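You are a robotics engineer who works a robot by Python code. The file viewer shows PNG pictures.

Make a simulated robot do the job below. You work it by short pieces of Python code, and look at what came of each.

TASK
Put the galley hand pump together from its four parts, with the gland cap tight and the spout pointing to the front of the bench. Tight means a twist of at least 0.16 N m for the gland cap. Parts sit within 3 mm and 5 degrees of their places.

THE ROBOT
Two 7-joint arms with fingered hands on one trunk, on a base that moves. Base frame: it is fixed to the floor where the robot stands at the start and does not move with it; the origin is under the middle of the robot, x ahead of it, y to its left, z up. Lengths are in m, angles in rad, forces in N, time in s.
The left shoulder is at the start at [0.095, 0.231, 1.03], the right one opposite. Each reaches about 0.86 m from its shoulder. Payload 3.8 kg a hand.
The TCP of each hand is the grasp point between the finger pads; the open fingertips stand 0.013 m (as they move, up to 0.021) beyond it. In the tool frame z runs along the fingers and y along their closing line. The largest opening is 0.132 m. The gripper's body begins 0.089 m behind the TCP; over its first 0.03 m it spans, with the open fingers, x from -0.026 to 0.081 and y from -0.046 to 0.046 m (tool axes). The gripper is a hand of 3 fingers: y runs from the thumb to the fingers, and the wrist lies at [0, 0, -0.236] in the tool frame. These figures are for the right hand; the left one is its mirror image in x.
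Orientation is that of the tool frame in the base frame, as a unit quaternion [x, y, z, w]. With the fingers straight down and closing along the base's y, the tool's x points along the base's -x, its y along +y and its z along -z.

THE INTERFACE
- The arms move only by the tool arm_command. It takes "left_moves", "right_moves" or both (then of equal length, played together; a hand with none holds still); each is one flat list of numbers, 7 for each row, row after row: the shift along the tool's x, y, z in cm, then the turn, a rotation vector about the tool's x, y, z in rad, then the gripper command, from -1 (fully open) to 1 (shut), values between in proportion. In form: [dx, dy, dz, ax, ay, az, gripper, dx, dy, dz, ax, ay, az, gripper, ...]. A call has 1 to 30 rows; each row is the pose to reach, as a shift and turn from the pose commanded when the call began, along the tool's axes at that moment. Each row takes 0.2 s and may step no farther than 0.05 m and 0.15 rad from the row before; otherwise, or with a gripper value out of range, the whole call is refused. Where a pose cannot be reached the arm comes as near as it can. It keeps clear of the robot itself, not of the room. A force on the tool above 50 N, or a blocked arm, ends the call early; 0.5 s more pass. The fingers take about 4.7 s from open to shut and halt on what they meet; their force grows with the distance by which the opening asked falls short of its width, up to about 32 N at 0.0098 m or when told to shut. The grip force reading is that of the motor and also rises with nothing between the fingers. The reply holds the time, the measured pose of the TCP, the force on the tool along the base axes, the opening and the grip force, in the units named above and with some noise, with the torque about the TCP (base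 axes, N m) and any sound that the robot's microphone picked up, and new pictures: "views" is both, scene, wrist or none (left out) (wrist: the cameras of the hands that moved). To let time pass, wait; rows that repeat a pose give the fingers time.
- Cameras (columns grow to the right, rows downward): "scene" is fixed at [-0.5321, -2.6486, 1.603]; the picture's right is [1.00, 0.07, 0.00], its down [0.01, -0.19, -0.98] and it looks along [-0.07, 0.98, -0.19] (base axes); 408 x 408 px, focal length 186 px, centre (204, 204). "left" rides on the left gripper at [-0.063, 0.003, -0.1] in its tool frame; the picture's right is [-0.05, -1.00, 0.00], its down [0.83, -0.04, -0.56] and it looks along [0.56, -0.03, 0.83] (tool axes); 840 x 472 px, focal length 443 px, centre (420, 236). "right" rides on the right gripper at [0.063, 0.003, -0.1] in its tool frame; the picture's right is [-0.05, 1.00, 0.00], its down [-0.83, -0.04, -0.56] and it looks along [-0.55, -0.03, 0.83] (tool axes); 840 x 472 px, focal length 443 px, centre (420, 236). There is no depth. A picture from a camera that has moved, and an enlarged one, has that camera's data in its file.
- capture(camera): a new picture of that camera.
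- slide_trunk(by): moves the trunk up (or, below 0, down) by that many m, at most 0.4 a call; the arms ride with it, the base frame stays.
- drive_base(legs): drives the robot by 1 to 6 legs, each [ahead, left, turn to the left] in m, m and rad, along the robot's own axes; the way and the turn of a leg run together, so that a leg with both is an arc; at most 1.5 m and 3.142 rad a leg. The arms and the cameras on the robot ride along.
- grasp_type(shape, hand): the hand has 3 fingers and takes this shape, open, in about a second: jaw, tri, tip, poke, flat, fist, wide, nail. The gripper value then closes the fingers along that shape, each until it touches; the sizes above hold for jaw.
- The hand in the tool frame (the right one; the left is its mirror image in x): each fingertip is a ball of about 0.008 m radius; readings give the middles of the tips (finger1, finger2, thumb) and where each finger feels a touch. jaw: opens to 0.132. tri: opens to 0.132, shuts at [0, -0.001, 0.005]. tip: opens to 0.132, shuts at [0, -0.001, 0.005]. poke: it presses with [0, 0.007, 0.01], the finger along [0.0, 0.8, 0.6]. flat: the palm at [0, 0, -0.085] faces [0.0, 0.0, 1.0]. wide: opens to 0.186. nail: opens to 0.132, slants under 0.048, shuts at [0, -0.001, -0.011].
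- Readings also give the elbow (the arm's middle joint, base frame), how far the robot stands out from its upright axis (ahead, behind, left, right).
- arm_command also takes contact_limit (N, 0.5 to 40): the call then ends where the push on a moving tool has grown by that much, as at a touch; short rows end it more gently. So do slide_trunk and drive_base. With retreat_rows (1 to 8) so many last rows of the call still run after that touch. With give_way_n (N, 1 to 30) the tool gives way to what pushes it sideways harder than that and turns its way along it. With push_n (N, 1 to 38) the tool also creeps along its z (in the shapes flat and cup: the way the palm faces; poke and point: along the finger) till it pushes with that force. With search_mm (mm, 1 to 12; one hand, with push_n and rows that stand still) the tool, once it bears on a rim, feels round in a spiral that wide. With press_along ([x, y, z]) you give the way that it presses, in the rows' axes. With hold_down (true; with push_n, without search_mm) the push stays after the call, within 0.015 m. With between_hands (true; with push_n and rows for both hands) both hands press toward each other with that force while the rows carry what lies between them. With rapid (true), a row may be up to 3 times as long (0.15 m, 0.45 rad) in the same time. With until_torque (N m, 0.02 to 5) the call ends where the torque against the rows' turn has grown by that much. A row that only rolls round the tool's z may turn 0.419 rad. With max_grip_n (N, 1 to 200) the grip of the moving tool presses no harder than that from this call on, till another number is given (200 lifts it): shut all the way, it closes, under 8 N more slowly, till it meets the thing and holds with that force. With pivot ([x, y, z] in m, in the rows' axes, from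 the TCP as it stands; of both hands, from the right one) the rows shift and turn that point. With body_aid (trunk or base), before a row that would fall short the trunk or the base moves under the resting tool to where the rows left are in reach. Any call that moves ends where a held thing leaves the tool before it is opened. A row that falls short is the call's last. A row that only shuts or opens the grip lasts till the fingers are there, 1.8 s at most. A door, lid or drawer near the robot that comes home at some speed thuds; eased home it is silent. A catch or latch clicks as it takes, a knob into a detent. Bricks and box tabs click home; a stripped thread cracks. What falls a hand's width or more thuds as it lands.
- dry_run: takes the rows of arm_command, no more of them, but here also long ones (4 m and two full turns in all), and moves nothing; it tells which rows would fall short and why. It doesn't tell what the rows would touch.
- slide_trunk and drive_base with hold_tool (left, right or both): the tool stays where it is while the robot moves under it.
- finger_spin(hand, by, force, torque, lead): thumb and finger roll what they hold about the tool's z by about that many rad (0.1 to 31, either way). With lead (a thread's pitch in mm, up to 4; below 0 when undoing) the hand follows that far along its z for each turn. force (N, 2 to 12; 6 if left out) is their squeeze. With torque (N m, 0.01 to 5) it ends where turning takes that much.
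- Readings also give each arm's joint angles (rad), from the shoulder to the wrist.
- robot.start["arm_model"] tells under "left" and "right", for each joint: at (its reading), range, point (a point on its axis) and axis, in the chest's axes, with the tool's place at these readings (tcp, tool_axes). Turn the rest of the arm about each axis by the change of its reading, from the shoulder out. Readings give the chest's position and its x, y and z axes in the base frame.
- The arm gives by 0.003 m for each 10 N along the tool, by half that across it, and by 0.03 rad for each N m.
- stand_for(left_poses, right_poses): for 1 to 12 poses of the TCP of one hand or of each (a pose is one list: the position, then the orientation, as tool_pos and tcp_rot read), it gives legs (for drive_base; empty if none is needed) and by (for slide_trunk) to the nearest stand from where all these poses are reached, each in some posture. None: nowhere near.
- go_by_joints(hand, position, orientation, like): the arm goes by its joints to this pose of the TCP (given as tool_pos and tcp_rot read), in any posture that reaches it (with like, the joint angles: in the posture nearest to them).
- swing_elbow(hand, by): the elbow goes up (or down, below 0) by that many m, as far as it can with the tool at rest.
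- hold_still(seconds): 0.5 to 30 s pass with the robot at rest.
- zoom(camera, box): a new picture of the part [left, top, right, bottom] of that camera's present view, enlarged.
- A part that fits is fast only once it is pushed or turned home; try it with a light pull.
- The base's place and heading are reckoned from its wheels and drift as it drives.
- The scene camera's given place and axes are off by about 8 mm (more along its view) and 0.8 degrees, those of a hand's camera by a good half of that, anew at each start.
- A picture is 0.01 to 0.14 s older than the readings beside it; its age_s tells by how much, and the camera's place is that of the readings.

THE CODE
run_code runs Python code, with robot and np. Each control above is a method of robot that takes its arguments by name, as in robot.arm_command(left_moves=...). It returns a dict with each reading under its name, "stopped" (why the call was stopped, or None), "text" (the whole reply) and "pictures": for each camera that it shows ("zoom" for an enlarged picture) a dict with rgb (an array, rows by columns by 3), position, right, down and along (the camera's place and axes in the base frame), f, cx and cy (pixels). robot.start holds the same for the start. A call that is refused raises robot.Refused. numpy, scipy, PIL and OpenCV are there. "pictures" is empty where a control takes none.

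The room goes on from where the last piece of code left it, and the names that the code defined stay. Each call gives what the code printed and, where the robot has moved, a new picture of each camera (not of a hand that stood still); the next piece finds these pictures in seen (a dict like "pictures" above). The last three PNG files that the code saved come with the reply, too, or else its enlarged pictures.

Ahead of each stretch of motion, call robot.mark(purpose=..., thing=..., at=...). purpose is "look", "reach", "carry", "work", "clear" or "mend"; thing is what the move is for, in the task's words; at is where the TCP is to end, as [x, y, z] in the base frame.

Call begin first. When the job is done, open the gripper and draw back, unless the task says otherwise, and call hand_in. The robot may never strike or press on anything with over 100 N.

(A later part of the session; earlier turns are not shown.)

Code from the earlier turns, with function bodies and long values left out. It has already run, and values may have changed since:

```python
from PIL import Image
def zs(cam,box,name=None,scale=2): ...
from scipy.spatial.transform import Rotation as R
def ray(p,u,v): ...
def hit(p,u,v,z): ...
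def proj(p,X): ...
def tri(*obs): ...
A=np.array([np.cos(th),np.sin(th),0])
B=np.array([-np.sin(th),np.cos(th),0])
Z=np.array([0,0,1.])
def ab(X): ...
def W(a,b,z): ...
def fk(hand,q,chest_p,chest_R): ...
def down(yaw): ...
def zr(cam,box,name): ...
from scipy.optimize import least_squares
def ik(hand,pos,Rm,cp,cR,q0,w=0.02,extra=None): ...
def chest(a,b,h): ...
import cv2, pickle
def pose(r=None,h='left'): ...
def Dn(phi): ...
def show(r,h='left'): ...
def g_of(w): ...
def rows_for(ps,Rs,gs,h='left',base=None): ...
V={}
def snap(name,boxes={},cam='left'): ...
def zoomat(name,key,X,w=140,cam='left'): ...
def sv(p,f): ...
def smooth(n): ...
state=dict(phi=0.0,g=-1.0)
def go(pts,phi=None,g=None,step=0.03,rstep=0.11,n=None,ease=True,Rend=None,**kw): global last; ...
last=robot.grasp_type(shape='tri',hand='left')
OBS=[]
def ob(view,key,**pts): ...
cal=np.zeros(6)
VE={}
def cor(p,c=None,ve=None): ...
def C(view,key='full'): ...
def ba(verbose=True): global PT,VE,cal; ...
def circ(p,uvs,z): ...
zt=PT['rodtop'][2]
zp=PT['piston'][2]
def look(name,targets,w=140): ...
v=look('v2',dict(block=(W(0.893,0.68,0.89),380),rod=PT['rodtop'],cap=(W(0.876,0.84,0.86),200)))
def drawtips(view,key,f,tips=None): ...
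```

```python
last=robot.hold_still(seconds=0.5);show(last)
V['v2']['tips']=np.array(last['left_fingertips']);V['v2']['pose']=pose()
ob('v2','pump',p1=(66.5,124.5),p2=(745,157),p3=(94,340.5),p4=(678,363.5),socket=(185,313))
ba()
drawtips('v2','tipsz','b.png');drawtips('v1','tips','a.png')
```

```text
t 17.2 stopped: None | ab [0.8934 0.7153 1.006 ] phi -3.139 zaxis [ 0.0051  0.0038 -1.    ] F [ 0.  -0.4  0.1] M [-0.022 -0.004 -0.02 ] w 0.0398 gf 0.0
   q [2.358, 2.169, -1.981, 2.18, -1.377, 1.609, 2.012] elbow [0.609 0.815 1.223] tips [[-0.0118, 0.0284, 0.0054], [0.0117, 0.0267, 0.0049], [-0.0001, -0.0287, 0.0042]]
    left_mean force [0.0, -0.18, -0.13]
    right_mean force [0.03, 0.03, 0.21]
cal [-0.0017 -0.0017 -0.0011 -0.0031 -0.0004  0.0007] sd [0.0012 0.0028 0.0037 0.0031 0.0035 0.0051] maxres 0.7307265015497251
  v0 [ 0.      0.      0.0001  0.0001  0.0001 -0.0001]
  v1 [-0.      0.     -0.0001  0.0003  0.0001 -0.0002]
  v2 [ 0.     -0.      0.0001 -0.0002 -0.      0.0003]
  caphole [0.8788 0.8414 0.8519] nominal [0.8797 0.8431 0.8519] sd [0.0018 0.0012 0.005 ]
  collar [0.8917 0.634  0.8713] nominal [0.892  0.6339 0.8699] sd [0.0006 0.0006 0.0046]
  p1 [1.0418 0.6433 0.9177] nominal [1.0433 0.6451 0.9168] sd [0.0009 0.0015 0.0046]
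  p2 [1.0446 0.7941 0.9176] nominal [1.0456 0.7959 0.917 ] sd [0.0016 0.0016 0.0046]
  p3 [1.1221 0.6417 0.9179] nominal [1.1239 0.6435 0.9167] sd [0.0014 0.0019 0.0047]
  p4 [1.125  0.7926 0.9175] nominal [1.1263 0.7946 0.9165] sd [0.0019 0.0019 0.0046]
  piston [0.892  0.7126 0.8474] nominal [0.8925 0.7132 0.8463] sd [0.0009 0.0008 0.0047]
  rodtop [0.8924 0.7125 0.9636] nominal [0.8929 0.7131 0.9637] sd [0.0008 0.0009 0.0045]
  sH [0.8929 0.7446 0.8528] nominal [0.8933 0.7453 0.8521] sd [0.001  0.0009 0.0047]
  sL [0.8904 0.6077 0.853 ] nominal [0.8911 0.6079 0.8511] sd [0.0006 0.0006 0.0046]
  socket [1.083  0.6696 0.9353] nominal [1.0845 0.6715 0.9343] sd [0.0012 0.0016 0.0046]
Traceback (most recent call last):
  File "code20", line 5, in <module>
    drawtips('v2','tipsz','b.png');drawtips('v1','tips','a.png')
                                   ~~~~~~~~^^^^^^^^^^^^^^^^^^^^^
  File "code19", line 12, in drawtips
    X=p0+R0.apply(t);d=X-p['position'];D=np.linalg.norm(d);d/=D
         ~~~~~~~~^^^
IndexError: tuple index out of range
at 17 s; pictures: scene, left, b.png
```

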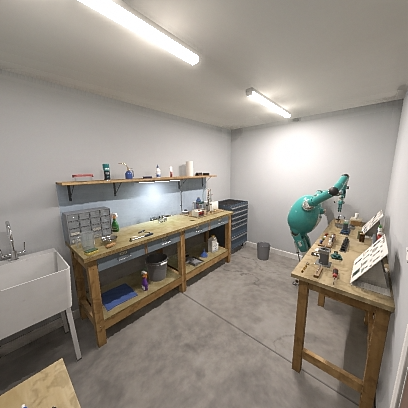

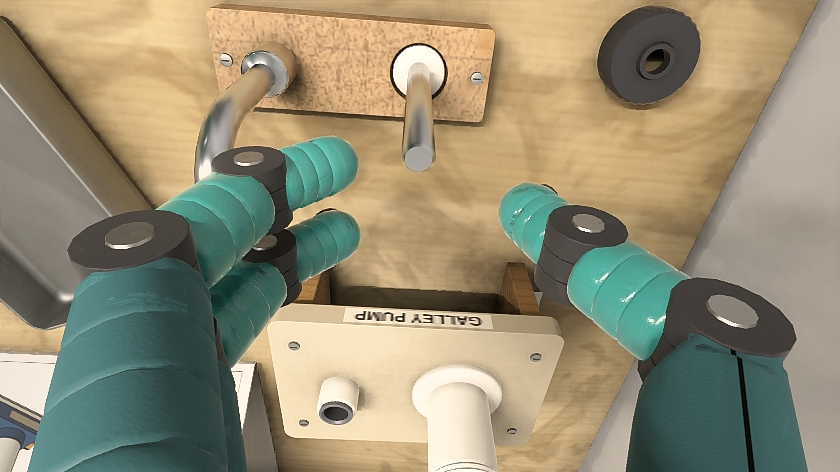

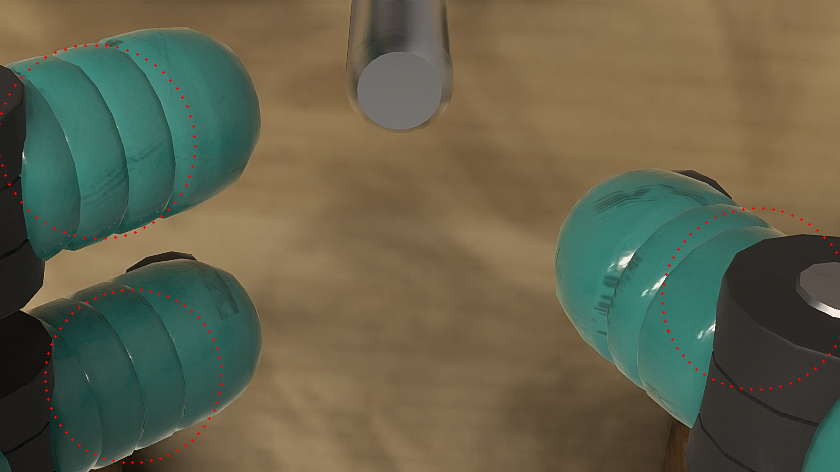

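```python
V['v2']['tipsz']=robot.zoom(camera='left',box=[290,125,570,282])['pictures']['zoom']
drawtips('v2','tipsz','b.png');drawtips('v1','tips','a.png',tips=np.array([[-0.0122, 0.0455, 0.0054], [0.0125, 0.0446, 0.0048], [-0.0002, -0.0464, 0.0041]]))
```

```text
at 17 s; pictures: b.png, a.png
```

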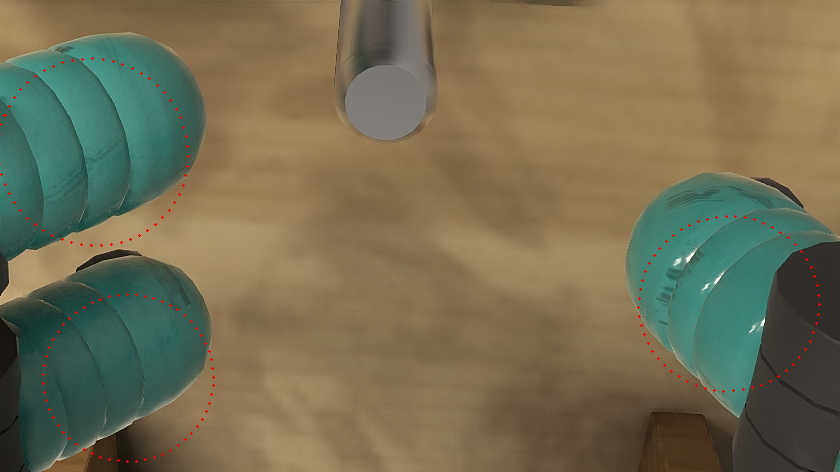

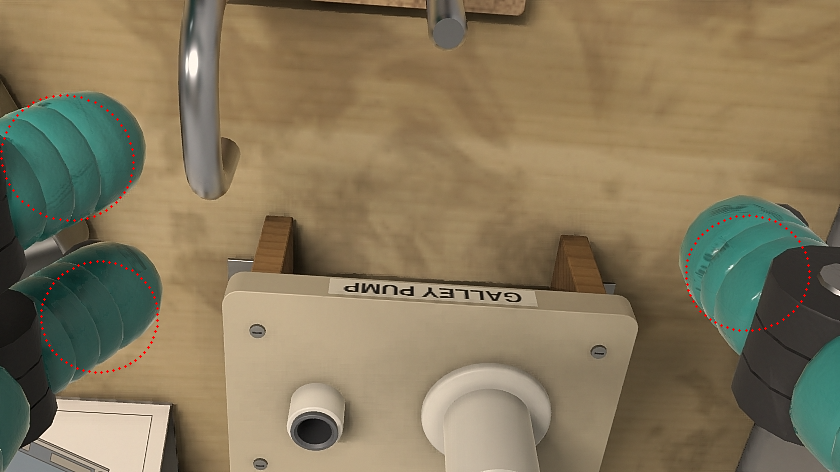

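```python
TIPOBS=[('v2','tipsz',V['v2']['pose'],V['v2']['tips'],[(117,123),(131,336),(711,258)]),('v1','tips',V['v1']['pose'],np.array([[-0.0122, 0.0455, 0.0054], [0.0125, 0.0446, 0.0048], [-0.0002, -0.0464, 0.0041]]),[(87,151),(109,295),(735,251)])]
def ba(verbose=True):
    global cal,VE,PT
    names=sorted({o[2] for o in OBS if len({x[0] for x in OBS if x[2]==o[2]})>1})
    obs=[o for o in OBS if o[2] in names];views=sorted({o[0] for o in obs})
    X0=[tri(*[(V[o[0]][o[1]],*o[3]) for o in obs if o[2]==n])[0] for n in names]
    nv=len(views)
    def f(x):
        c=x[:6];ve=x[6:6+6*nv].reshape(-1,6);X=x[6+6*nv:].reshape(-1,3);e=[]
        for vw,k,n,uv in obs:
            p=cor(V[vw][k],c,ve[views.index(vw)])
            e+=list((proj(p,X[names.index(n)])-uv)/1.0)
        for vw,k,(p0,R0),tips,uvs in TIPOBS:
            p=cor(V[vw][k],c)
            for t,uv in zip(tips,uvs): e+=list((proj(p,p0+R0.apply(t))-uv)/p['f']*0.12/0.001)
        e+=list(c[:3]/0.004)+list(c[3:]/0.006)+list((ve[:,:3]/0.0003).ravel())+list((ve[:,3:]/0.001).ravel())
        return np.array(e)
    so=least_squares(f,np.r_[np.zeros(6+6*nv),np.ravel(X0)],x_scale=0.001,loss='soft_l1')
    x=so.x;cal=x[:6];VE={v:x[6+6*i:12+6*i] for i,v in enumerate(views)};PT={n:x[6+6*nv+3*i:9+6*nv+3*i] for i,n in enumerate(names)}
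    sd=np.sqrt(np.diag(np.linalg.inv(so.jac.T@so.jac)))
    if verbose:
        print('cal',cal,'sd',sd[:6],'maxres',np.abs(so.fun[:2*len(obs)]).max())
        for i,n in enumerate(names): print(' ',n,ab(PT[n]),'sd',sd[6+6*nv+3*i:9+6*nv+3*i])
ba()
print('flange',circ(C('v1','pump'),[(405,190),(632,190),(520,99),(445,259),(605,244)],0.923))
for z in [0.985,0.99,0.995,1.0]:
    print(z,'barrel top',circ(C('v1','barrel'),[(267,285),(577,273),(425,170),(410,390),(500,370),(310,355)],z),circ(C('v1','barrel'),[(279,278),(563,272),(425,179),(412,381)],z))
zc=PT['caphole'][2]
print('cap hole',circ(C('v2','cap'),[(352,275),(459,235),(422,199),(389,309)],zc),'cap',circ(C('v2','cap'),[(212,295),(586,180),(460,52),(345,429)],zc-0.003))
print('rod',circ(C('v2','rod'),[(369,200),(577,200),(470,304)],PT['rodtop'][2]-0.002))
```

```text
cal [-0.0017  0.0016 -0.0059 -0.0031 -0.0003  0.0007] sd [0.0007 0.0006 0.0014 0.0021 0.0025 0.004 ] maxres 0.738027833728836
  caphole [0.8788 0.8414 0.8578] sd [0.0014 0.0009 0.0028]
  collar [0.8917 0.6339 0.8772] sd [0.0004 0.0004 0.0017]
  p1 [1.0418 0.6433 0.9236] sd [0.0009 0.0012 0.0021]
  p2 [1.0446 0.794  0.9235] sd [0.0015 0.0011 0.0021]
  p3 [1.1221 0.6417 0.9238] sd [0.0013 0.0015 0.0022]
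  p4 [1.125  0.7926 0.9234] sd [0.0018 0.0014 0.0022]
  piston [0.892  0.7125 0.8533] sd [0.0007 0.0005 0.0019]
  rodtop [0.8924 0.7125 0.9696] sd [0.0006 0.0005 0.0014]
  sH [0.8929 0.7446 0.8587] sd [0.0008 0.0006 0.0019]
  sL [0.8904 0.6077 0.8589] sd [0.0004 0.0005 0.0017]
  socket [1.083  0.6696 0.9412] sd [0.0011 0.0013 0.002 ]
flange (array([1.0847, 0.7483]), np.float64(0.0618), np.float64(0.00059))
0.985 barrel top (array([1.0903, 0.7503]), np.float64(0.037), np.float64(0.00057)) (array([1.0903, 0.75  ]), np.float64(0.03415), np.float64(0.00035))
0.99 barrel top (array([1.0847, 0.7492]), np.float64(0.03627), np.float64(0.00056)) (array([1.0847, 0.7489]), np.float64(0.03347), np.float64(0.00034))
0.995 barrel top (array([1.0791, 0.7481]), np.float64(0.03553), np.float64(0.00055)) (array([1.0792, 0.7478]), np.float64(0.03279), np.float64(0.00033))
1.0 barrel top (array([1.0735, 0.747 ]), np.float64(0.03479), np.float64(0.00054)) (array([1.0736, 0.7467]), np.float64(0.03211), np.float64(0.00032))
cap hole (array([0.8789, 0.8415]), np.float64(0.01343), np.float64(7e-05)) cap (array([0.8791, 0.8417]), np.float64(0.04679), np.float64(1e-05))
rod (array([0.8924, 0.7126]), np.float64(0.01204), np.float64(0.0))
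at 17 s; pictures: none, as the robot has not moved
```

```python
def grip(g,n=2,**kw):
    global last
    last=robot.arm_command(left_moves=[0,0,0,0,0,0,g]*n,**kw);state['g']=g;show(last);return last
robot.mark(purpose='reach',thing='plunger',at=list(W(0.8924,0.7152,0.961)))
go([(0.8924,0.7152,0.961)],g=g_of(0.028),n=5)
grip(1.0,2,max_grip_n=12)
v=look('v3',dict(rod=(PT['rodtop']-Z*0.01,240),piston=(PT['piston'],240)))
sv(v['rod'],'a.png');sv(v['piston'],'b.png')
```

```text
t 18.6 stopped: None | ab [0.8919 0.7148 0.9608] phi -3.141 zaxis [-0.0025 -0.0051 -1.    ] F [-0.1 -0.1  0. ] M [ 0.006 -0.008  0.07 ] w 0.0268 gf 0.0
   q [2.267, 2.152, -2.061, 2.201, -1.442, 1.457, 2.012] elbow [0.612 0.816 1.226] tips [[-0.0117, 0.021, 0.005], [0.012, 0.0212, 0.0055], [0.0, -0.0204, 0.0041]]
    left joints allow a turn about the tool's z of [4.887, -0.873]
t 20.6 stopped: None | ab [0.8918 0.7149 0.9607] phi -3.139 zaxis [-0.0025 -0.0051 -1.    ] F [-0.9  0.4  0.8] M [0.004 0.028 0.03 ] w 0.0 gf 11.8
   q [2.267, 2.152, -2.061, 2.201, -1.442, 1.457, 2.012] elbow [0.612 0.816 1.226] tips [[-0.0121, 0.005, 0.0039], [0.0118, 0.0033, 0.0023], [-0.0001, -0.0046, 0.0021]]
    left_mean force [-0.07, -0.07, 0.04]
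    left_touch [[-0.0063, 0.0078, 0.0019], [0.0055, 0.0068, -0.0002], [0.0014, 0.0017, 0.0032]]
    right_mean force [0.07, -0.13, -0.23]
    left joints allow a turn about the tool's z of [4.887, -0.873]
at 21 s; pictures: scene, left, a.png, b.png
```

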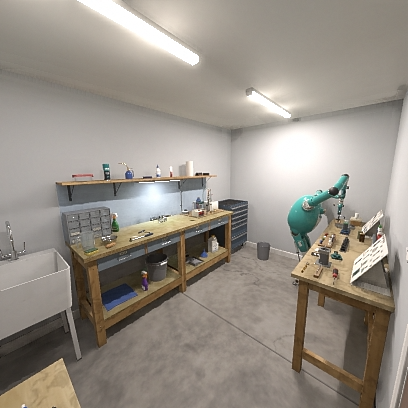

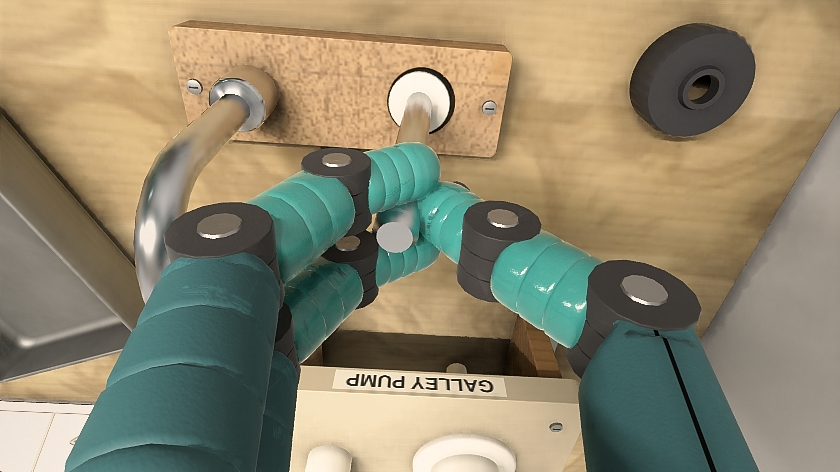

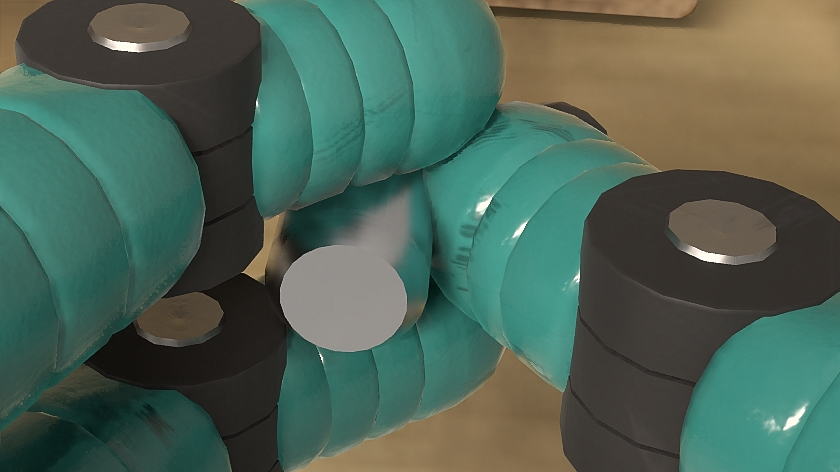

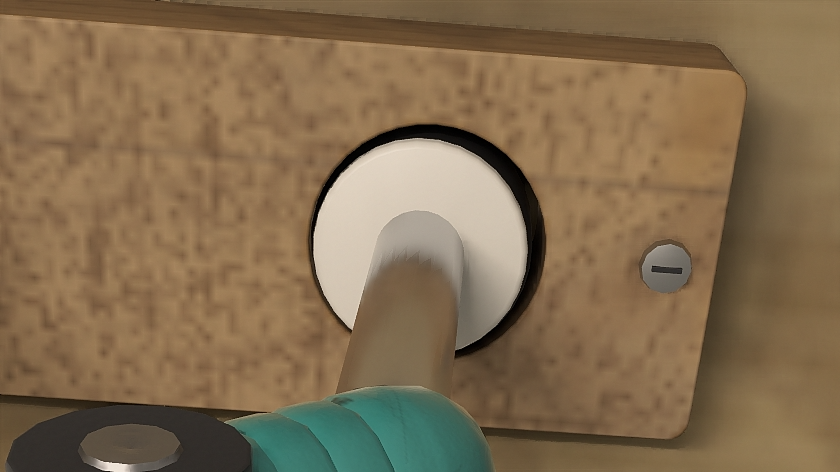

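```python
print('rodtop now',ab(hit(C('v3','rod'),343.5,298,0.9696)),circ(C('v3','rod'),[(280,295),(407,301),(342,245),(345,352)],0.9696))
robot.mark(purpose='carry',thing='plunger',at=list(W(1.0847,0.756,1.02)))
go([(0.892,0.7200,0.962),(0.892,0.7203,0.970)],n=4)
v=look('v4',dict(rod=(PT['rodtop'],240),piston=(PT['piston'],240)))
sv(v['rod'],'a.png');sv(v['piston'],'b.png')
```

```text
rodtop now [0.8941 0.7052 0.9696] (array([0.8943, 0.7052]), np.float64(0.00955), np.float64(4e-05))
t 21.8 stopped: None | ab [0.8936 0.7196 0.9694] phi 3.138 zaxis [-0.0025  0.0013 -1.    ] F [-0.2 -0.4 -0.5] M [-0.012  0.016  0.   ] w 0.0 gf 11.6
   q [2.269, 2.159, -2.033, 2.185, -1.429, 1.491, 1.991] elbow [0.613 0.813 1.228] tips [[-0.0121, 0.005, 0.0039], [0.0118, 0.0033, 0.0023], [0.0001, -0.0037, 0.0018]]
    left_touch [[-0.0061, 0.0071, 0.0005], [0.0059, 0.0067, -0.0003], [0.0002, 0.0016, 0.0018]]
    left joints allow a turn about the tool's z of [4.887, -0.873]
at 22 s; pictures: scene, left, a.png, b.png
```

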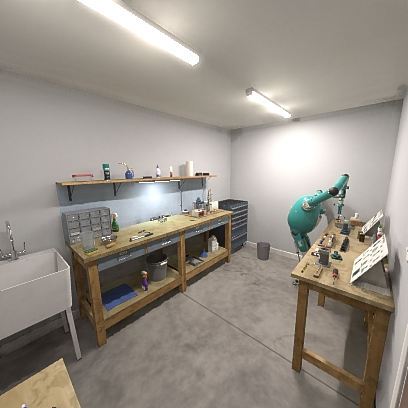

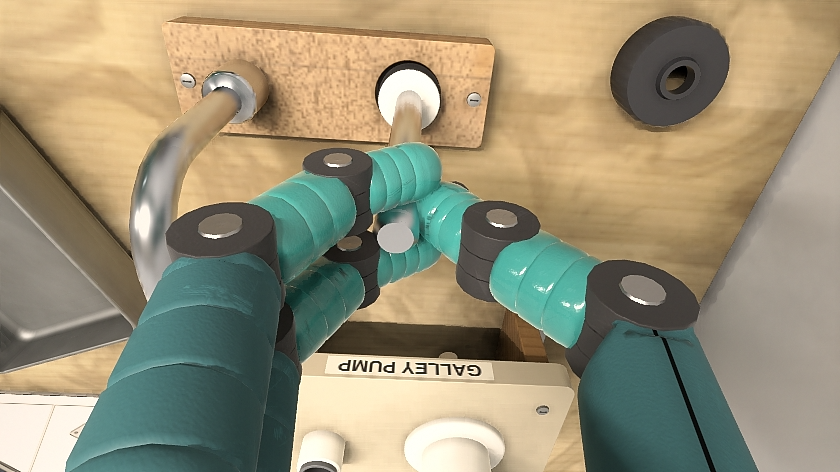

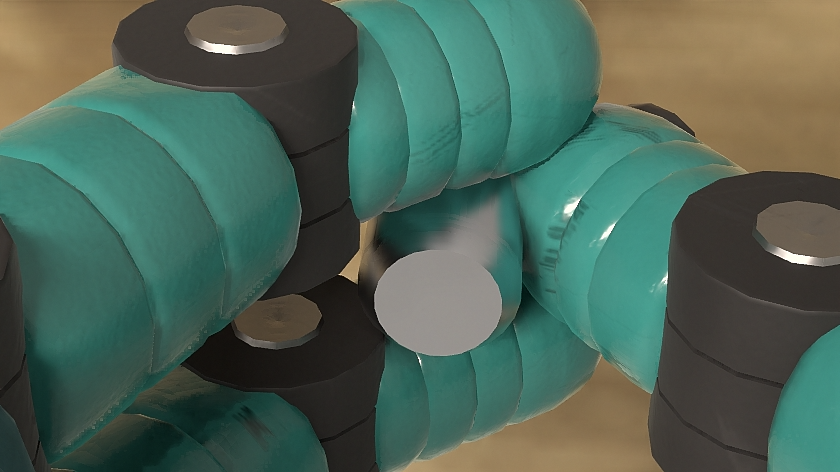

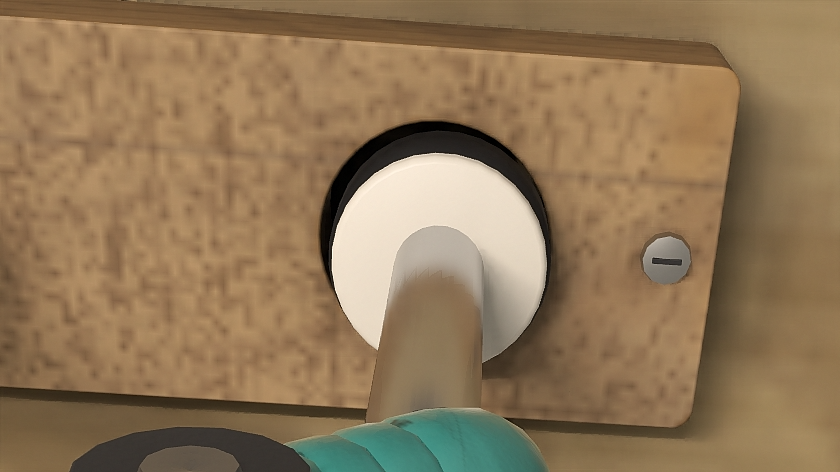

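```python
zoomat('v4','cap',PT['caphole'],220);zoomat('v4','collar',PT['collar'],200)
ob('v3','piston',sH=(667,270));ob('v4','piston',sH=(667,261.5))
go([(0.8936,0.7196,1.06),(0.95,0.73,1.145),(1.0847,0.756,1.133)],n=18)
v=look('v5',dict(piston=(W(1.0847,0.7485,1.005),150),rod=(W(1.0847,0.7485,1.14),200),pump=(W(1.0847,0.718,0.93),330),knob=(W(1.23,0.68,0.86),140)))
sv(v['rod'],'a.png');sv(v['piston'],'b.png');sv(v['pump'],'c.png')
```

```text
t 26.0 stopped: None | ab [1.0838 0.755  1.1332] phi 3.138 zaxis [ 0.0019  0.0069 -1.    ] F [ 0.9 -0.3 -1.2] M [ 0.004 -0.022  0.03 ] w 0.0 gf 12.0
   q [2.293, 1.517, -1.855, 1.182, -1.196, 1.749, 1.651] elbow [0.79  0.75  1.306] tips [[-0.0121, 0.005, 0.0039], [0.0116, 0.0026, 0.0026], [0.0001, -0.0037, 0.0018]]
    left_touch [[-0.0057, 0.0078, 0.0006], [0.0064, 0.0069, -0.0015], [0.0008, 0.0023, 0.0014]]
    left joints allow a turn about the tool's z of [4.538, -1.396]
at 26 s; pictures: scene, left, a.png, b.png, c.png
```

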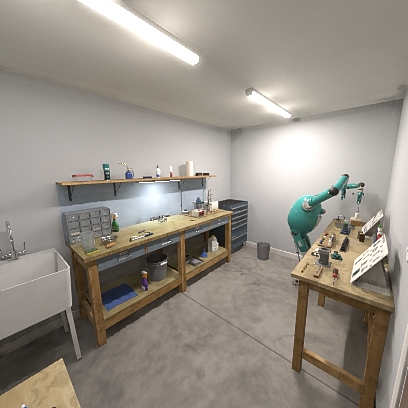

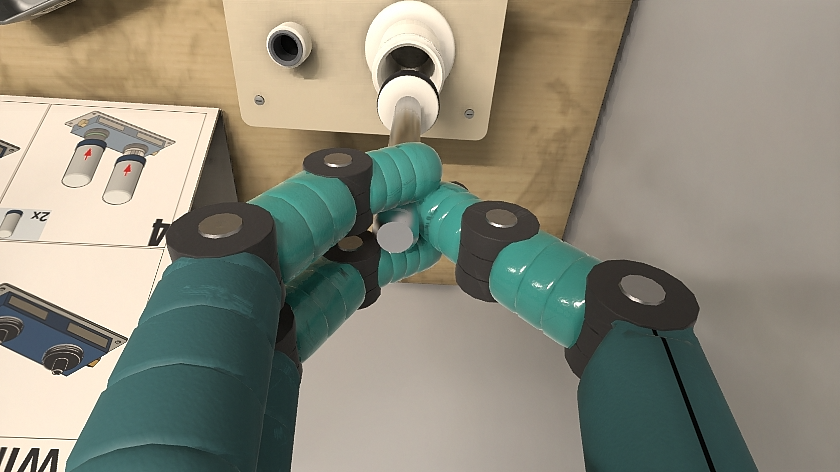

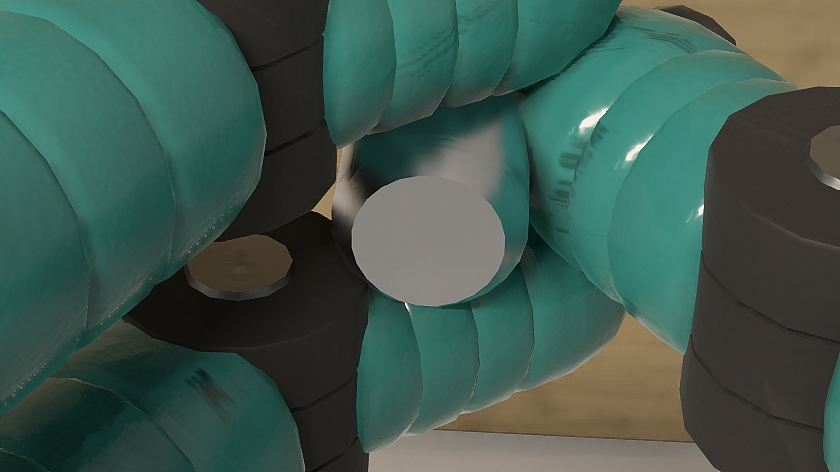

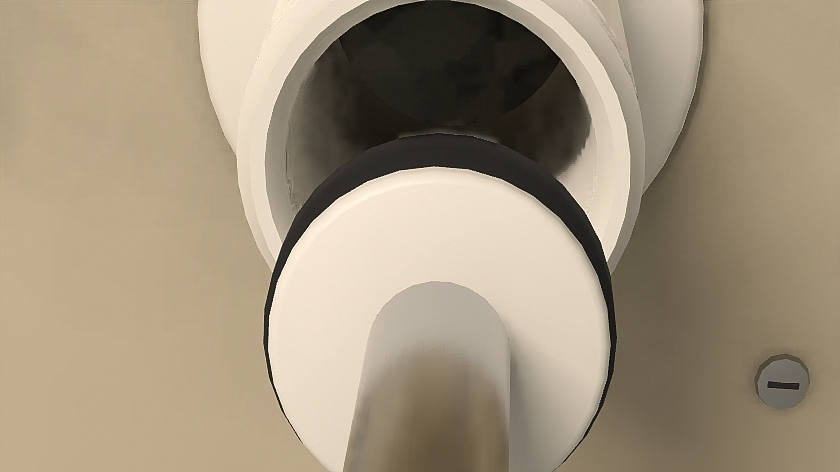

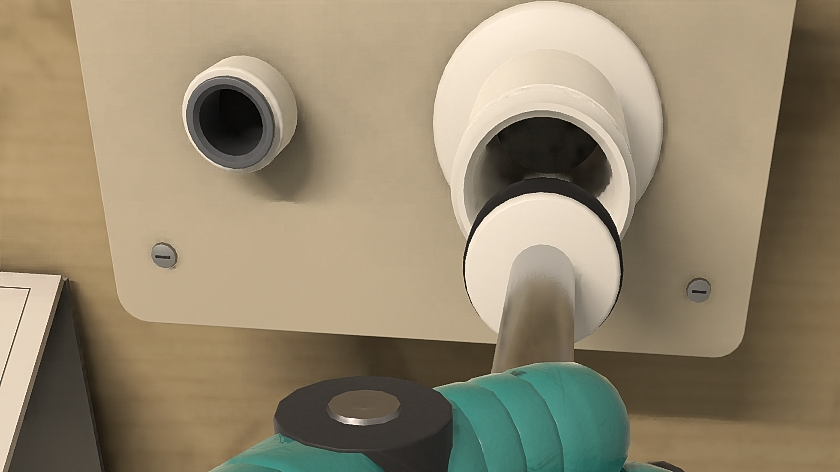

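```python
ob('v5','pump',p3=(162.5,257),p4=(699,292.5),socket=(230.5,123))
ba()
zz=1.1332-(0.9607-0.8533)
print('piston',circ(C('v5','piston'),[(269,345),(610,335),(438,167),(320,218),(560,218),(310,465),(560,465)],zz))
print('rodtop',circ(C('v5','rod'),[(351,238),(505,244),(426,176),(430,306)],1.1332+0.009))
for z in [0.988,0.99,0.992]:
    print('barrel',circ(C('v5','pump'),[(464,190),(629,190),(548,109)],z),circ(C('v5','piston'),[(250,165),(630,160),(340,14),(550,14),(272,250),(612,240)],z),circ(C('v5','piston'),[(265,160),(615,155),(440,-2),(283,235)],z),circ(C('v1','barrel'),[(279,278),(563,272),(425,179),(412,381)],z))
```

```text
cal [-0.0018  0.0015 -0.0061 -0.0036 -0.0002 -0.0009] sd [0.0006 0.0006 0.0013 0.0018 0.0019 0.0022] maxres 0.6034129616792256
  caphole [0.8787 0.8413 0.8581] sd [0.0012 0.0008 0.0027]
  collar [0.8917 0.634  0.878 ] sd [0.0004 0.0004 0.0015]
  p1 [1.0414 0.6436 0.9245] sd [0.0008 0.001  0.0018]
  p2 [1.0441 0.794  0.9242] sd [0.0014 0.0007 0.0019]
  p3 [1.1214 0.6421 0.9249] sd [0.0006 0.0008 0.0016]
  p4 [1.1248 0.7928 0.9238] sd [0.0008 0.0008 0.0016]
  piston [0.8919 0.7125 0.8543] sd [0.0005 0.0005 0.0017]
  rodtop [0.8922 0.7125 0.9702] sd [0.0005 0.0005 0.0012]
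  sH [0.8928 0.7445 0.8597] sd [0.0006 0.0005 0.0017]
  sL [0.8904 0.6078 0.8598] sd [0.0004 0.0004 0.0015]
  socket [1.0817 0.67   0.9426] sd [0.0005 0.0007 0.0015]
piston (array([1.0891, 0.7485]), np.float64(0.03018), np.float64(0.00048))
rodtop (array([1.0862, 0.7469]), np.float64(0.00979), np.float64(5e-05))
barrel (array([1.0843, 0.7487]), np.float64(0.03571), np.float64(0.0)) (array([1.0844, 0.748 ]), np.float64(0.03672), np.float64(0.00046)) (array([1.0846, 0.7481]), np.float64(0.03411), np.float64(0.00039)) (array([1.0871, 0.7497]), np.float64(0.03377), np.float64(0.00035))
barrel (array([1.0838, 0.7487]), np.float64(0.03543), np.float64(0.0)) (array([1.0839, 0.748 ]), np.float64(0.03643), np.float64(0.00045)) (array([1.0841, 0.7481]), np.float64(0.03384), np.float64(0.00038)) (array([1.0849, 0.7492]), np.float64(0.0335), np.float64(0.00035))
barrel (array([1.0832, 0.7487]), np.float64(0.03514), np.float64(0.0)) (array([1.0834, 0.748 ]), np.float64(0.03614), np.float64(0.00045)) (array([1.0836, 0.7482]), np.float64(0.03356), np.float64(0.00038)) (array([1.0826, 0.7488]), np.float64(0.03323), np.float64(0.00034))
at 26 s; pictures: none, as the robot has not moved
```

```python
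from scipy.ndimage import map_coordinates, gaussian_filter
def projN(p,X):
    d=X-p['position'];z=d@p['along'];return np.stack([p['cx']+p['f']*(d@p['right'])/z,p['cy']+p['f']*(d@p['down'])/z],-1)
def edgefit(p,c,dia,z,band=0.001,sign=0,arc=(0,360),f=None,it=3,im=None):
    G=gaussian_filter(p['rgb'].astype(float).mean(2),0.8);c=np.array(c[:2],float);rr=dia/2
    for k in range(it):
        pts=[]
        for a in np.radians(np.linspace(*arc,90)):
            rs=rr+np.linspace(-band,band,41);xy=c+np.outer(rs,[np.cos(a),np.sin(a)])
            uv=projN(p,np.outer(xy[:,0],A)+np.outer(xy[:,1],B)+z*Z)
            if uv.min()<1 or uv[:,0].max()>G.shape[1]-2 or uv[:,1].max()>G.shape[0]-2: continue
            g=np.gradient(map_coordinates(G,[uv[:,1]-.5,uv[:,0]-.5],order=1));g=np.abs(g) if sign==0 else sign*g
            i=g.argmax()
            if 0<i<40 and g[i]>0.2: pts.append(xy[i])
        pts=np.array(pts)
        so=least_squares(lambda x:np.linalg.norm(pts-x[:2],axis=1)-x[2],[*c,rr],loss='cauchy',f_scale=0.0001,x_scale=0.001)
        c=so.x[:2];rr=so.x[2];band*=0.6
    if f:
        im=p['rgb'].copy() if im is None else im
        for a in np.linspace(0,6.283,90):
            u,v_=proj(p,W(c[0]+rr*np.cos(a),c[1]+rr*np.sin(a),z));cv2.circle(im,(int(u),int(v_)),1,(255,0,0),-1)
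        Image.fromarray(im).save(f)
    return c,round(2*rr,5),int((np.abs(so.fun)<0.0002).sum())
print('piston v2',edgefit(C('v2','block'),(0.8919,0.7125),0.0292,0.8543,sign=-1))
print('piston v1',edgefit(C('v1','rod'),(0.8919,0.7125),0.0292,0.8543,sign=-1))
print('rodface v2',edgefit(C('v2','rod'),(0.8922,0.7125),0.0094,0.9702,band=0.0004))
print('piston v5',edgefit(C('v5','piston'),(1.088,0.7485),0.0297,1.0293,sign=-1,f='a.png'))
print('rodface v5',edgefit(C('v5','rod'),(1.0862,0.7469),0.0098,1.1422,band=0.0004))
print('barrel v5',edgefit(C('v5','pump'),(1.0838,0.7484),0.036,0.991,band=0.0006,f='b.png'))
print('barrel v1',edgefit(C('v1','barrel'),(1.0838,0.749),0.036,0.991,band=0.0006,f='c.png'))
```

```text
piston v2 (array([0.8926, 0.7123]), np.float64(0.02897), 71)
piston v1 (array([0.8925, 0.7124]), np.float64(0.02898), 73)
rodface v2 (array([0.8923, 0.7125]), np.float64(0.00926), 87)
piston v5 (array([1.0876, 0.7486]), np.float64(0.02933), 68)
rodface v5 (array([1.0862, 0.7469]), np.float64(0.00978), 85)
barrel v5 (array([1.0839, 0.7487]), np.float64(0.036), 36)
barrel v1 (array([1.0837, 0.7492]), np.float64(0.03557), 48)
at 26 s; pictures: a.png, b.png, c.png
```

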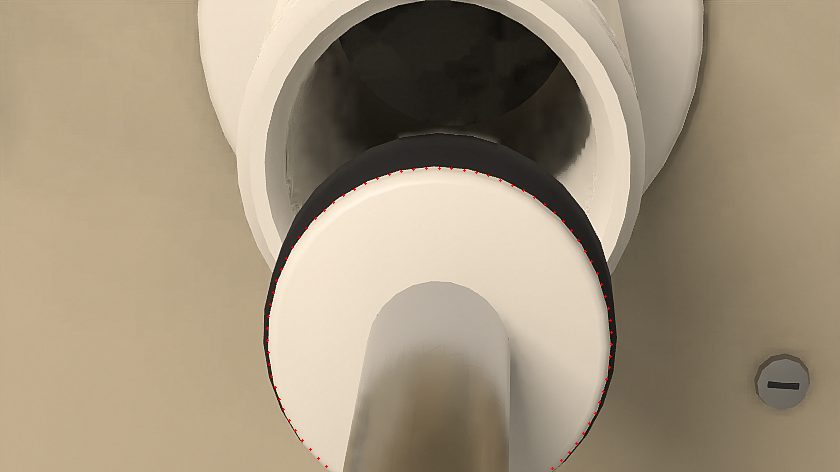

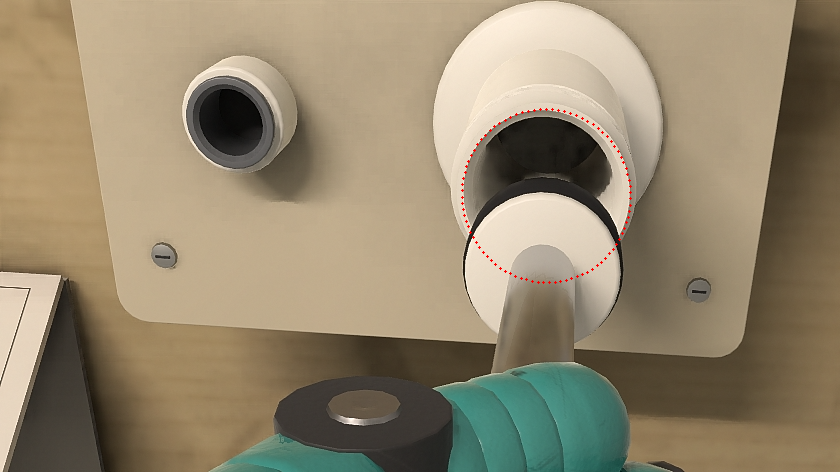

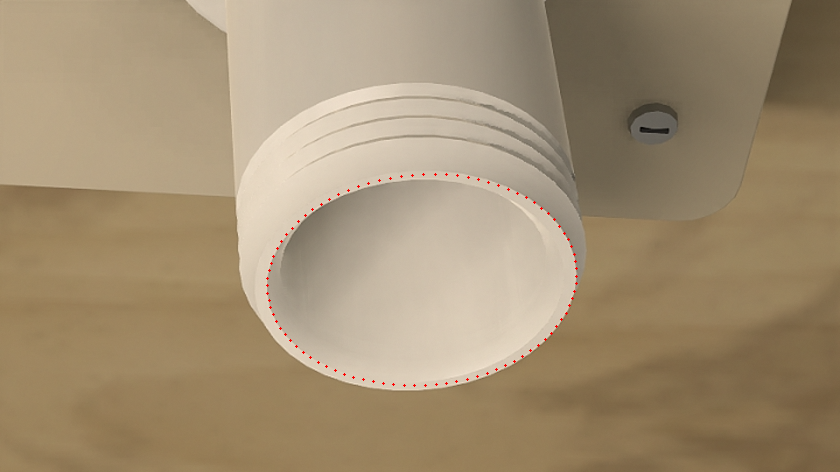

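```python
BAR=np.array([1.0838,0.7486,0.991])
def align(d):
    d=d/np.linalg.norm(d);ax=np.cross(d,-Z);return R.from_rotvec(ax/np.linalg.norm(ax)*np.arcsin(np.linalg.norm(ax)))
p0,R0=pose();dR=align(W(0.036,0.012,-1));R1=dR*R0
pis=W(1.0868,0.7486,1.0316);off=ab(dR.apply(p0-pis));print(off)
tx=BAR[:2]+off[:2]
robot.mark(purpose='carry',thing='plunger',at=list(W(*tx,1.02)))
go([(*tx,1.112)],Rend=R1,n=5)
v=look('v6',dict(piston=(W(1.0847,0.7485,1.0),170)))
print(edgefit(C('v6','piston'),BAR,0.029,pose()[0][2]-off[2],band=0.0015,sign=-1,f='a.png'))
```

```text
[0.0006 0.0077 0.1016]
t 27.2 stopped: None | ab [1.085  0.7569 1.1119] phi 3.136 zaxis [-0.0355 -0.0137 -0.9993] F [-0.8 -0.2 -0.4] M [ 0.02 -0.01  0.01] w 0.0 gf 11.8
   q [2.241, 1.503, -1.861, 1.166, -1.169, 1.733, 1.634] elbow [0.795 0.751 1.302] tips [[-0.0121, 0.005, 0.0039], [0.0116, 0.0026, 0.0026], [0.0001, -0.0037, 0.0018]]
    left_touch [[-0.0068, 0.0079, 0.0009], [0.0054, 0.0067, -0.0013], [0.001, 0.0024, 0.0022]]
    left joints allow a turn about the tool's z of [4.538, -1.396]
(array([1.0841, 0.7476]), np.float64(0.02894), 75)
at 27 s; pictures: scene, left, a.png
```

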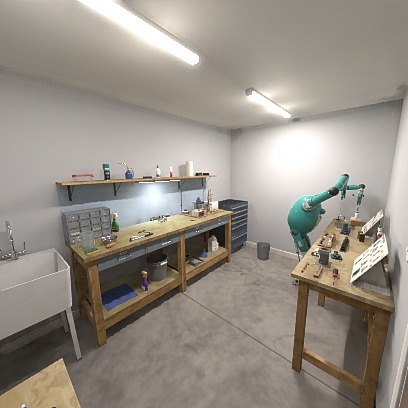

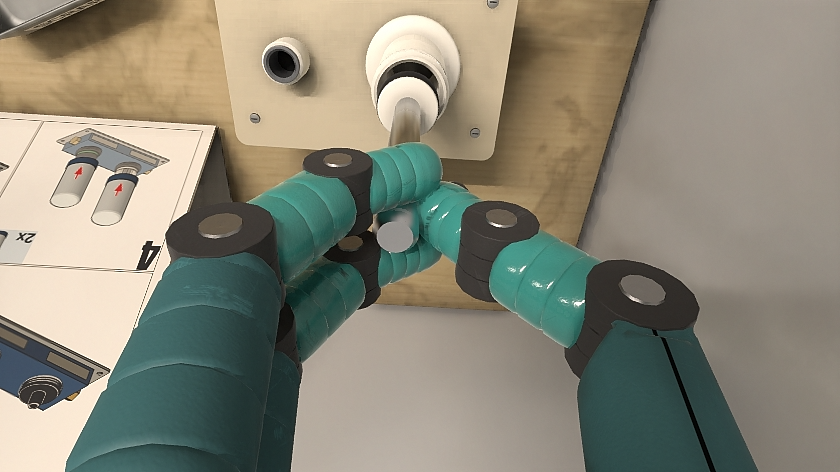

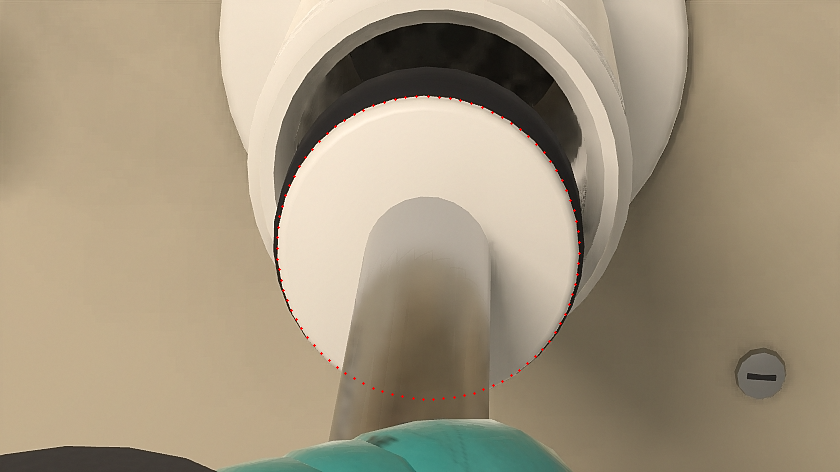

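```python
Rk=pose()[1]
go([(1.0847,0.7575,1.105),(1.0847,0.7570,1.008)],Rend=Rk,n=26,ease=False,contact_limit=5)
v=look('v7',dict(rod=(pose()[0]-Z*0.01,260)));sv(v['rod'],'a.png')
```

```text
t 32.8 stopped: stopped in row 25 (left hand): the force on the tool changed by as much as was asked; the commanded pose now lies on the row's line, as far along as the tool got | ab [1.0843 0.7572 1.0203] phi 3.139 zaxis [-0.0329 -0.0087 -0.9994] F [-0.1 -0.2 -0.9] M [0.01 0.02 0.01] w 0.0 gf 11.9
   q [2.107, 1.539, -1.925, 1.309, -1.157, 1.501, 1.67] elbow [0.796 0.761 1.276] tips [[-0.0114, 0.0034, 0.0043], [0.0116, 0.0026, 0.0026], [-0.0003, -0.0029, 0.0017]]
    left_touch [[-0.0061, 0.0085, -0.0004], None, None]
    left joints allow a turn about the tool's z of [4.712, -1.396]
    stopped in row 25 (left hand) the force on the tool changed by as much as was asked; the commanded pose now lies on the row's line, as far along as the tool got
at 33 s; pictures: scene, left, a.png
```

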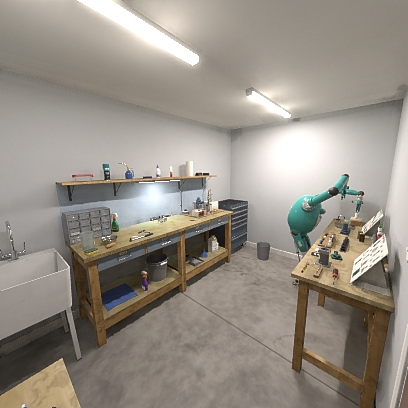

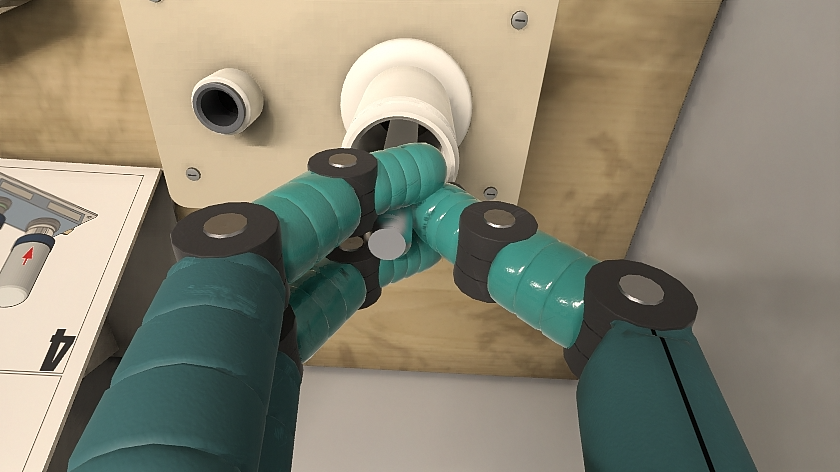

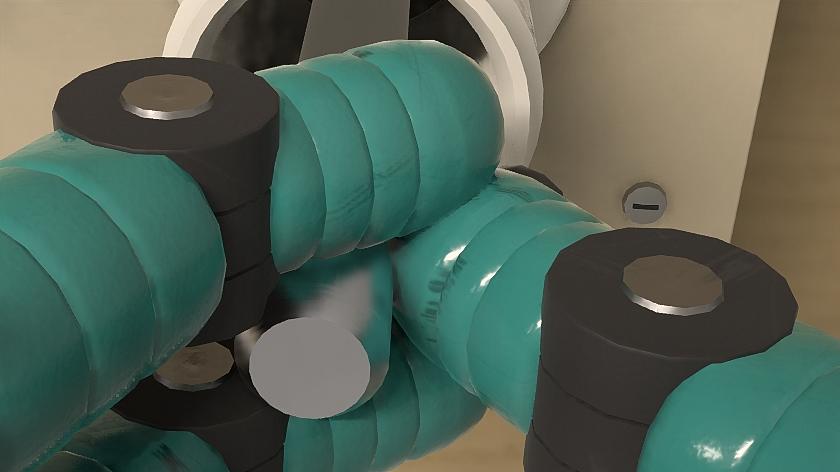

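```python
ob('v6','piston',p4=(761.5,377));ob('v7','rod',p4=(645.5,207))
robot.mark(purpose='clear',thing='plunger',at=list(W(1.075,0.752,1.075)))
grip(g_of(0.03),1)
go([(1.084,0.752,1.05),(1.075,0.752,1.075)],g=g_of(0.055),n=5)
v=look('v8',dict(rod=(W(*BAR)+Z*0.03,260),pump=(W(1.0847,0.718,0.93),420)));sv(v['rod'],'a.png');sv(v['pump'],'b.png');sv(V['v4']['cap'],'c.png')
```

```text
t 33.8 stopped: None | ab [1.0847 0.7611 1.0189] phi 3.139 zaxis [-0.0336 -0.0068 -0.9994] F [ 0.1  5.6 -0.8] M [0.016 0.012 0.04 ] w 0.0326 gf 0.0
   q [2.107, 1.541, -1.927, 1.306, -1.161, 1.501, 1.667] elbow [0.793 0.764 1.276] tips [[-0.0116, 0.024, 0.0053], [0.0122, 0.0237, 0.0039], [-0.0007, -0.024, 0.0048]]
    left_mean force [1.28, 1.2, -0.61]
    left_touch [[-0.0053, 0.0262, 0.0021], [0.0064, 0.0264, 0.0017], None]
    right_mean force [-0.12, -0.17, -0.19]
    left joints allow a turn about the tool's z of [4.712, -1.396]
t 35.5 stopped: None | ab [1.074  0.7487 1.076 ] phi 3.140 zaxis [ 0.0012 -0.0038 -1.    ] F [-0.3 -0.6  0.6] M [-0.014  0.002  0.   ] w 0.0545 gf 0.0
   q [2.213, 1.592, -1.871, 1.365, -1.196, 1.611, 1.728] elbow [0.775 0.766 1.287] tips [[-0.0121, 0.0346, 0.0053], [0.0117, 0.0351, 0.0052], [0.0004, -0.0359, 0.0039]]
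    left joints allow a turn about the tool's z of [4.712, -1.222]
at 35 s; pictures: scene, left, a.png, b.png, c.png
```

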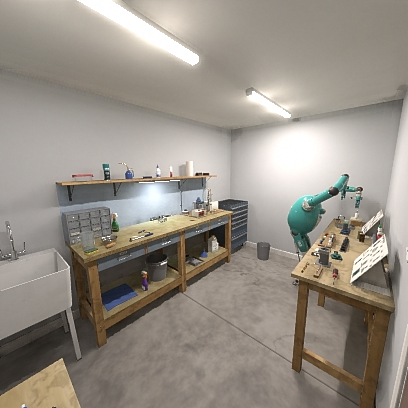

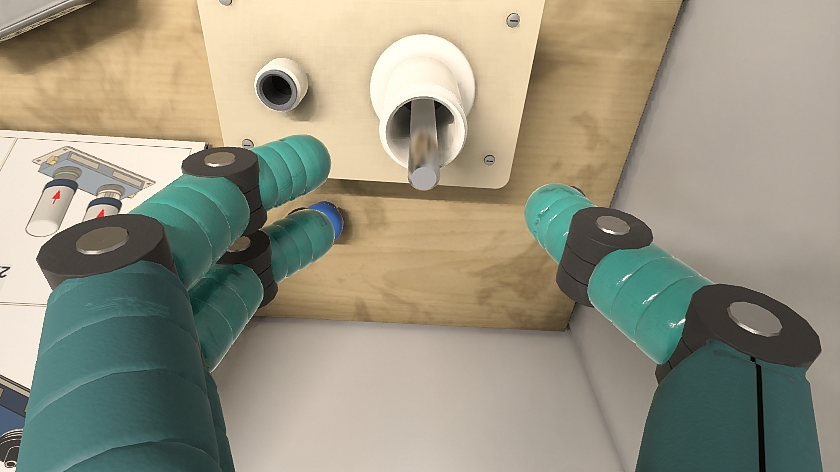

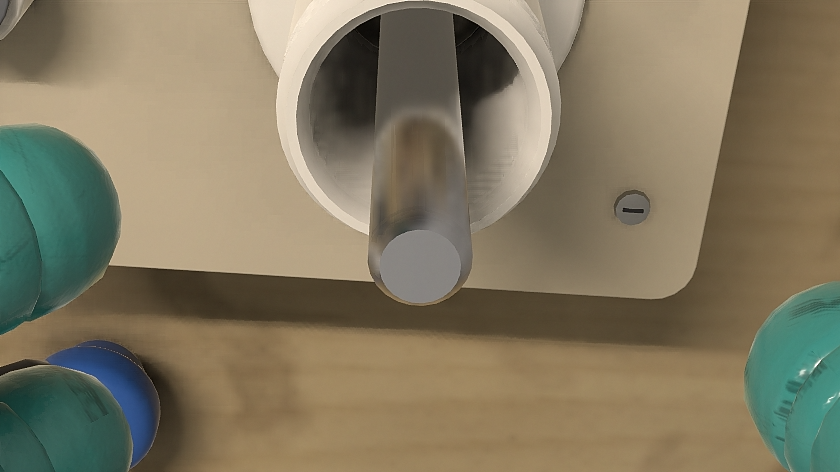

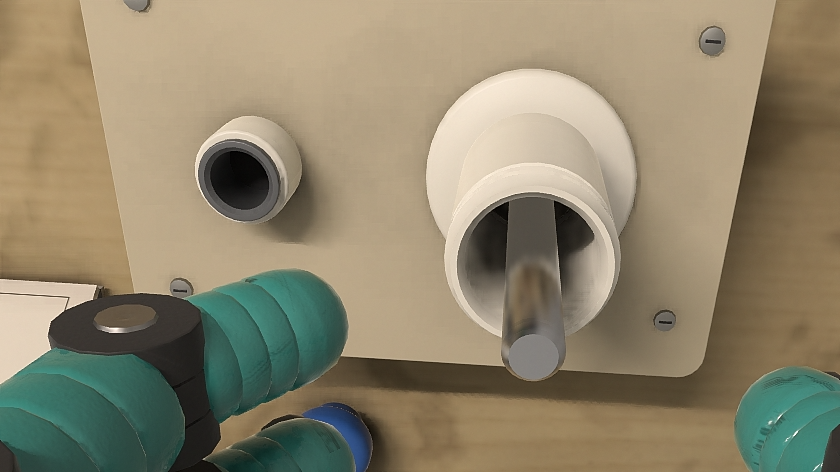

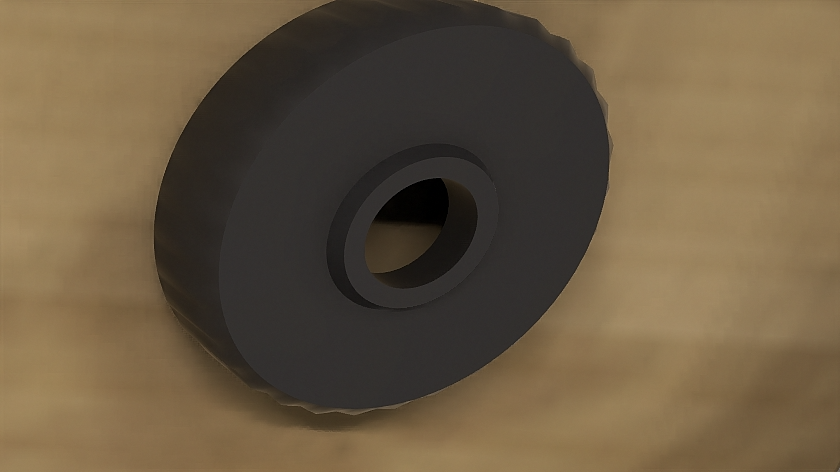

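```python
ob('v8','pump',p2=(713,41.5),p4=(665.5,322.5),socket=(238.5,181.5));ob('v4','cap',caphole=(420.5,233))
ba()
for z in [1.035,1.037,1.039]:
    c=ab(hit(C('v8','rod'),420.5,266,z));print(z,edgefit(C('v8','rod'),c,0.0093,z,band=0.0004))
print('barrel',edgefit(C('v8','pump'),BAR,0.0338,0.991,band=0.0005,sign=1,f='a.png'),edgefit(C('v5','pump'),BAR,0.0338,0.991,band=0.0005,sign=1))
p=C('v4','cap');im=p['rgb'].copy();cc=ab(PT['caphole'])
def drawc(im,p,c,d,z,col=(255,0,0)):
    for a in np.linspace(0,6.283,90):
        u,v_=proj(p,W(c[0]+d/2*np.cos(a),c[1]+d/2*np.sin(a),z));cv2.circle(im,(int(u),int(v_)),1,col,-1)
drawc(im,p,cc,0.0466,cc[2]-0.002);drawc(im,p,cc,0.048,0.841,(0,255,0));Image.fromarray(im).save('b.png')
```

```text
cal [-0.0018  0.0015 -0.0058 -0.0038 -0.0008  0.0003] sd [0.0006 0.0006 0.0013 0.0017 0.0017 0.0018] maxres 0.9240405130102545
  caphole [0.8785 0.8399 0.8611] sd [0.001  0.0007 0.0021]
  collar [0.8917 0.634  0.8783] sd [0.0004 0.0004 0.0015]
  p1 [1.041  0.6435 0.9251] sd [0.0008 0.001  0.0018]
  p2 [1.0436 0.7934 0.9251] sd [0.0006 0.0006 0.0014]
  p3 [1.1207 0.642  0.9255] sd [0.0006 0.0007 0.0016]
  p4 [1.124  0.7922 0.9248] sd [0.0006 0.0006 0.0015]
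  piston [0.8921 0.7124 0.8546] sd [0.0005 0.0005 0.0017]
  rodtop [0.8924 0.7124 0.9703] sd [0.0004 0.0005 0.0012]
  sH [0.893  0.7443 0.8601] sd [0.0005 0.0005 0.0016]
  sL [0.8904 0.6078 0.8601] sd [0.0004 0.0004 0.0015]
  socket [1.0811 0.6698 0.9432] sd [0.0005 0.0006 0.0015]
1.035 (array([1.0829, 0.7474]), np.float64(0.00921), 86)
1.037 (array([1.0819, 0.7474]), np.float64(0.00908), 87)
1.039 (array([1.0809, 0.7473]), np.float64(0.00895), 87)
barrel (array([1.0835, 0.7485]), np.float64(0.03367), 24) (array([1.0838, 0.7485]), np.float64(0.03372), 19)
at 35 s; pictures: a.png, b.png
```

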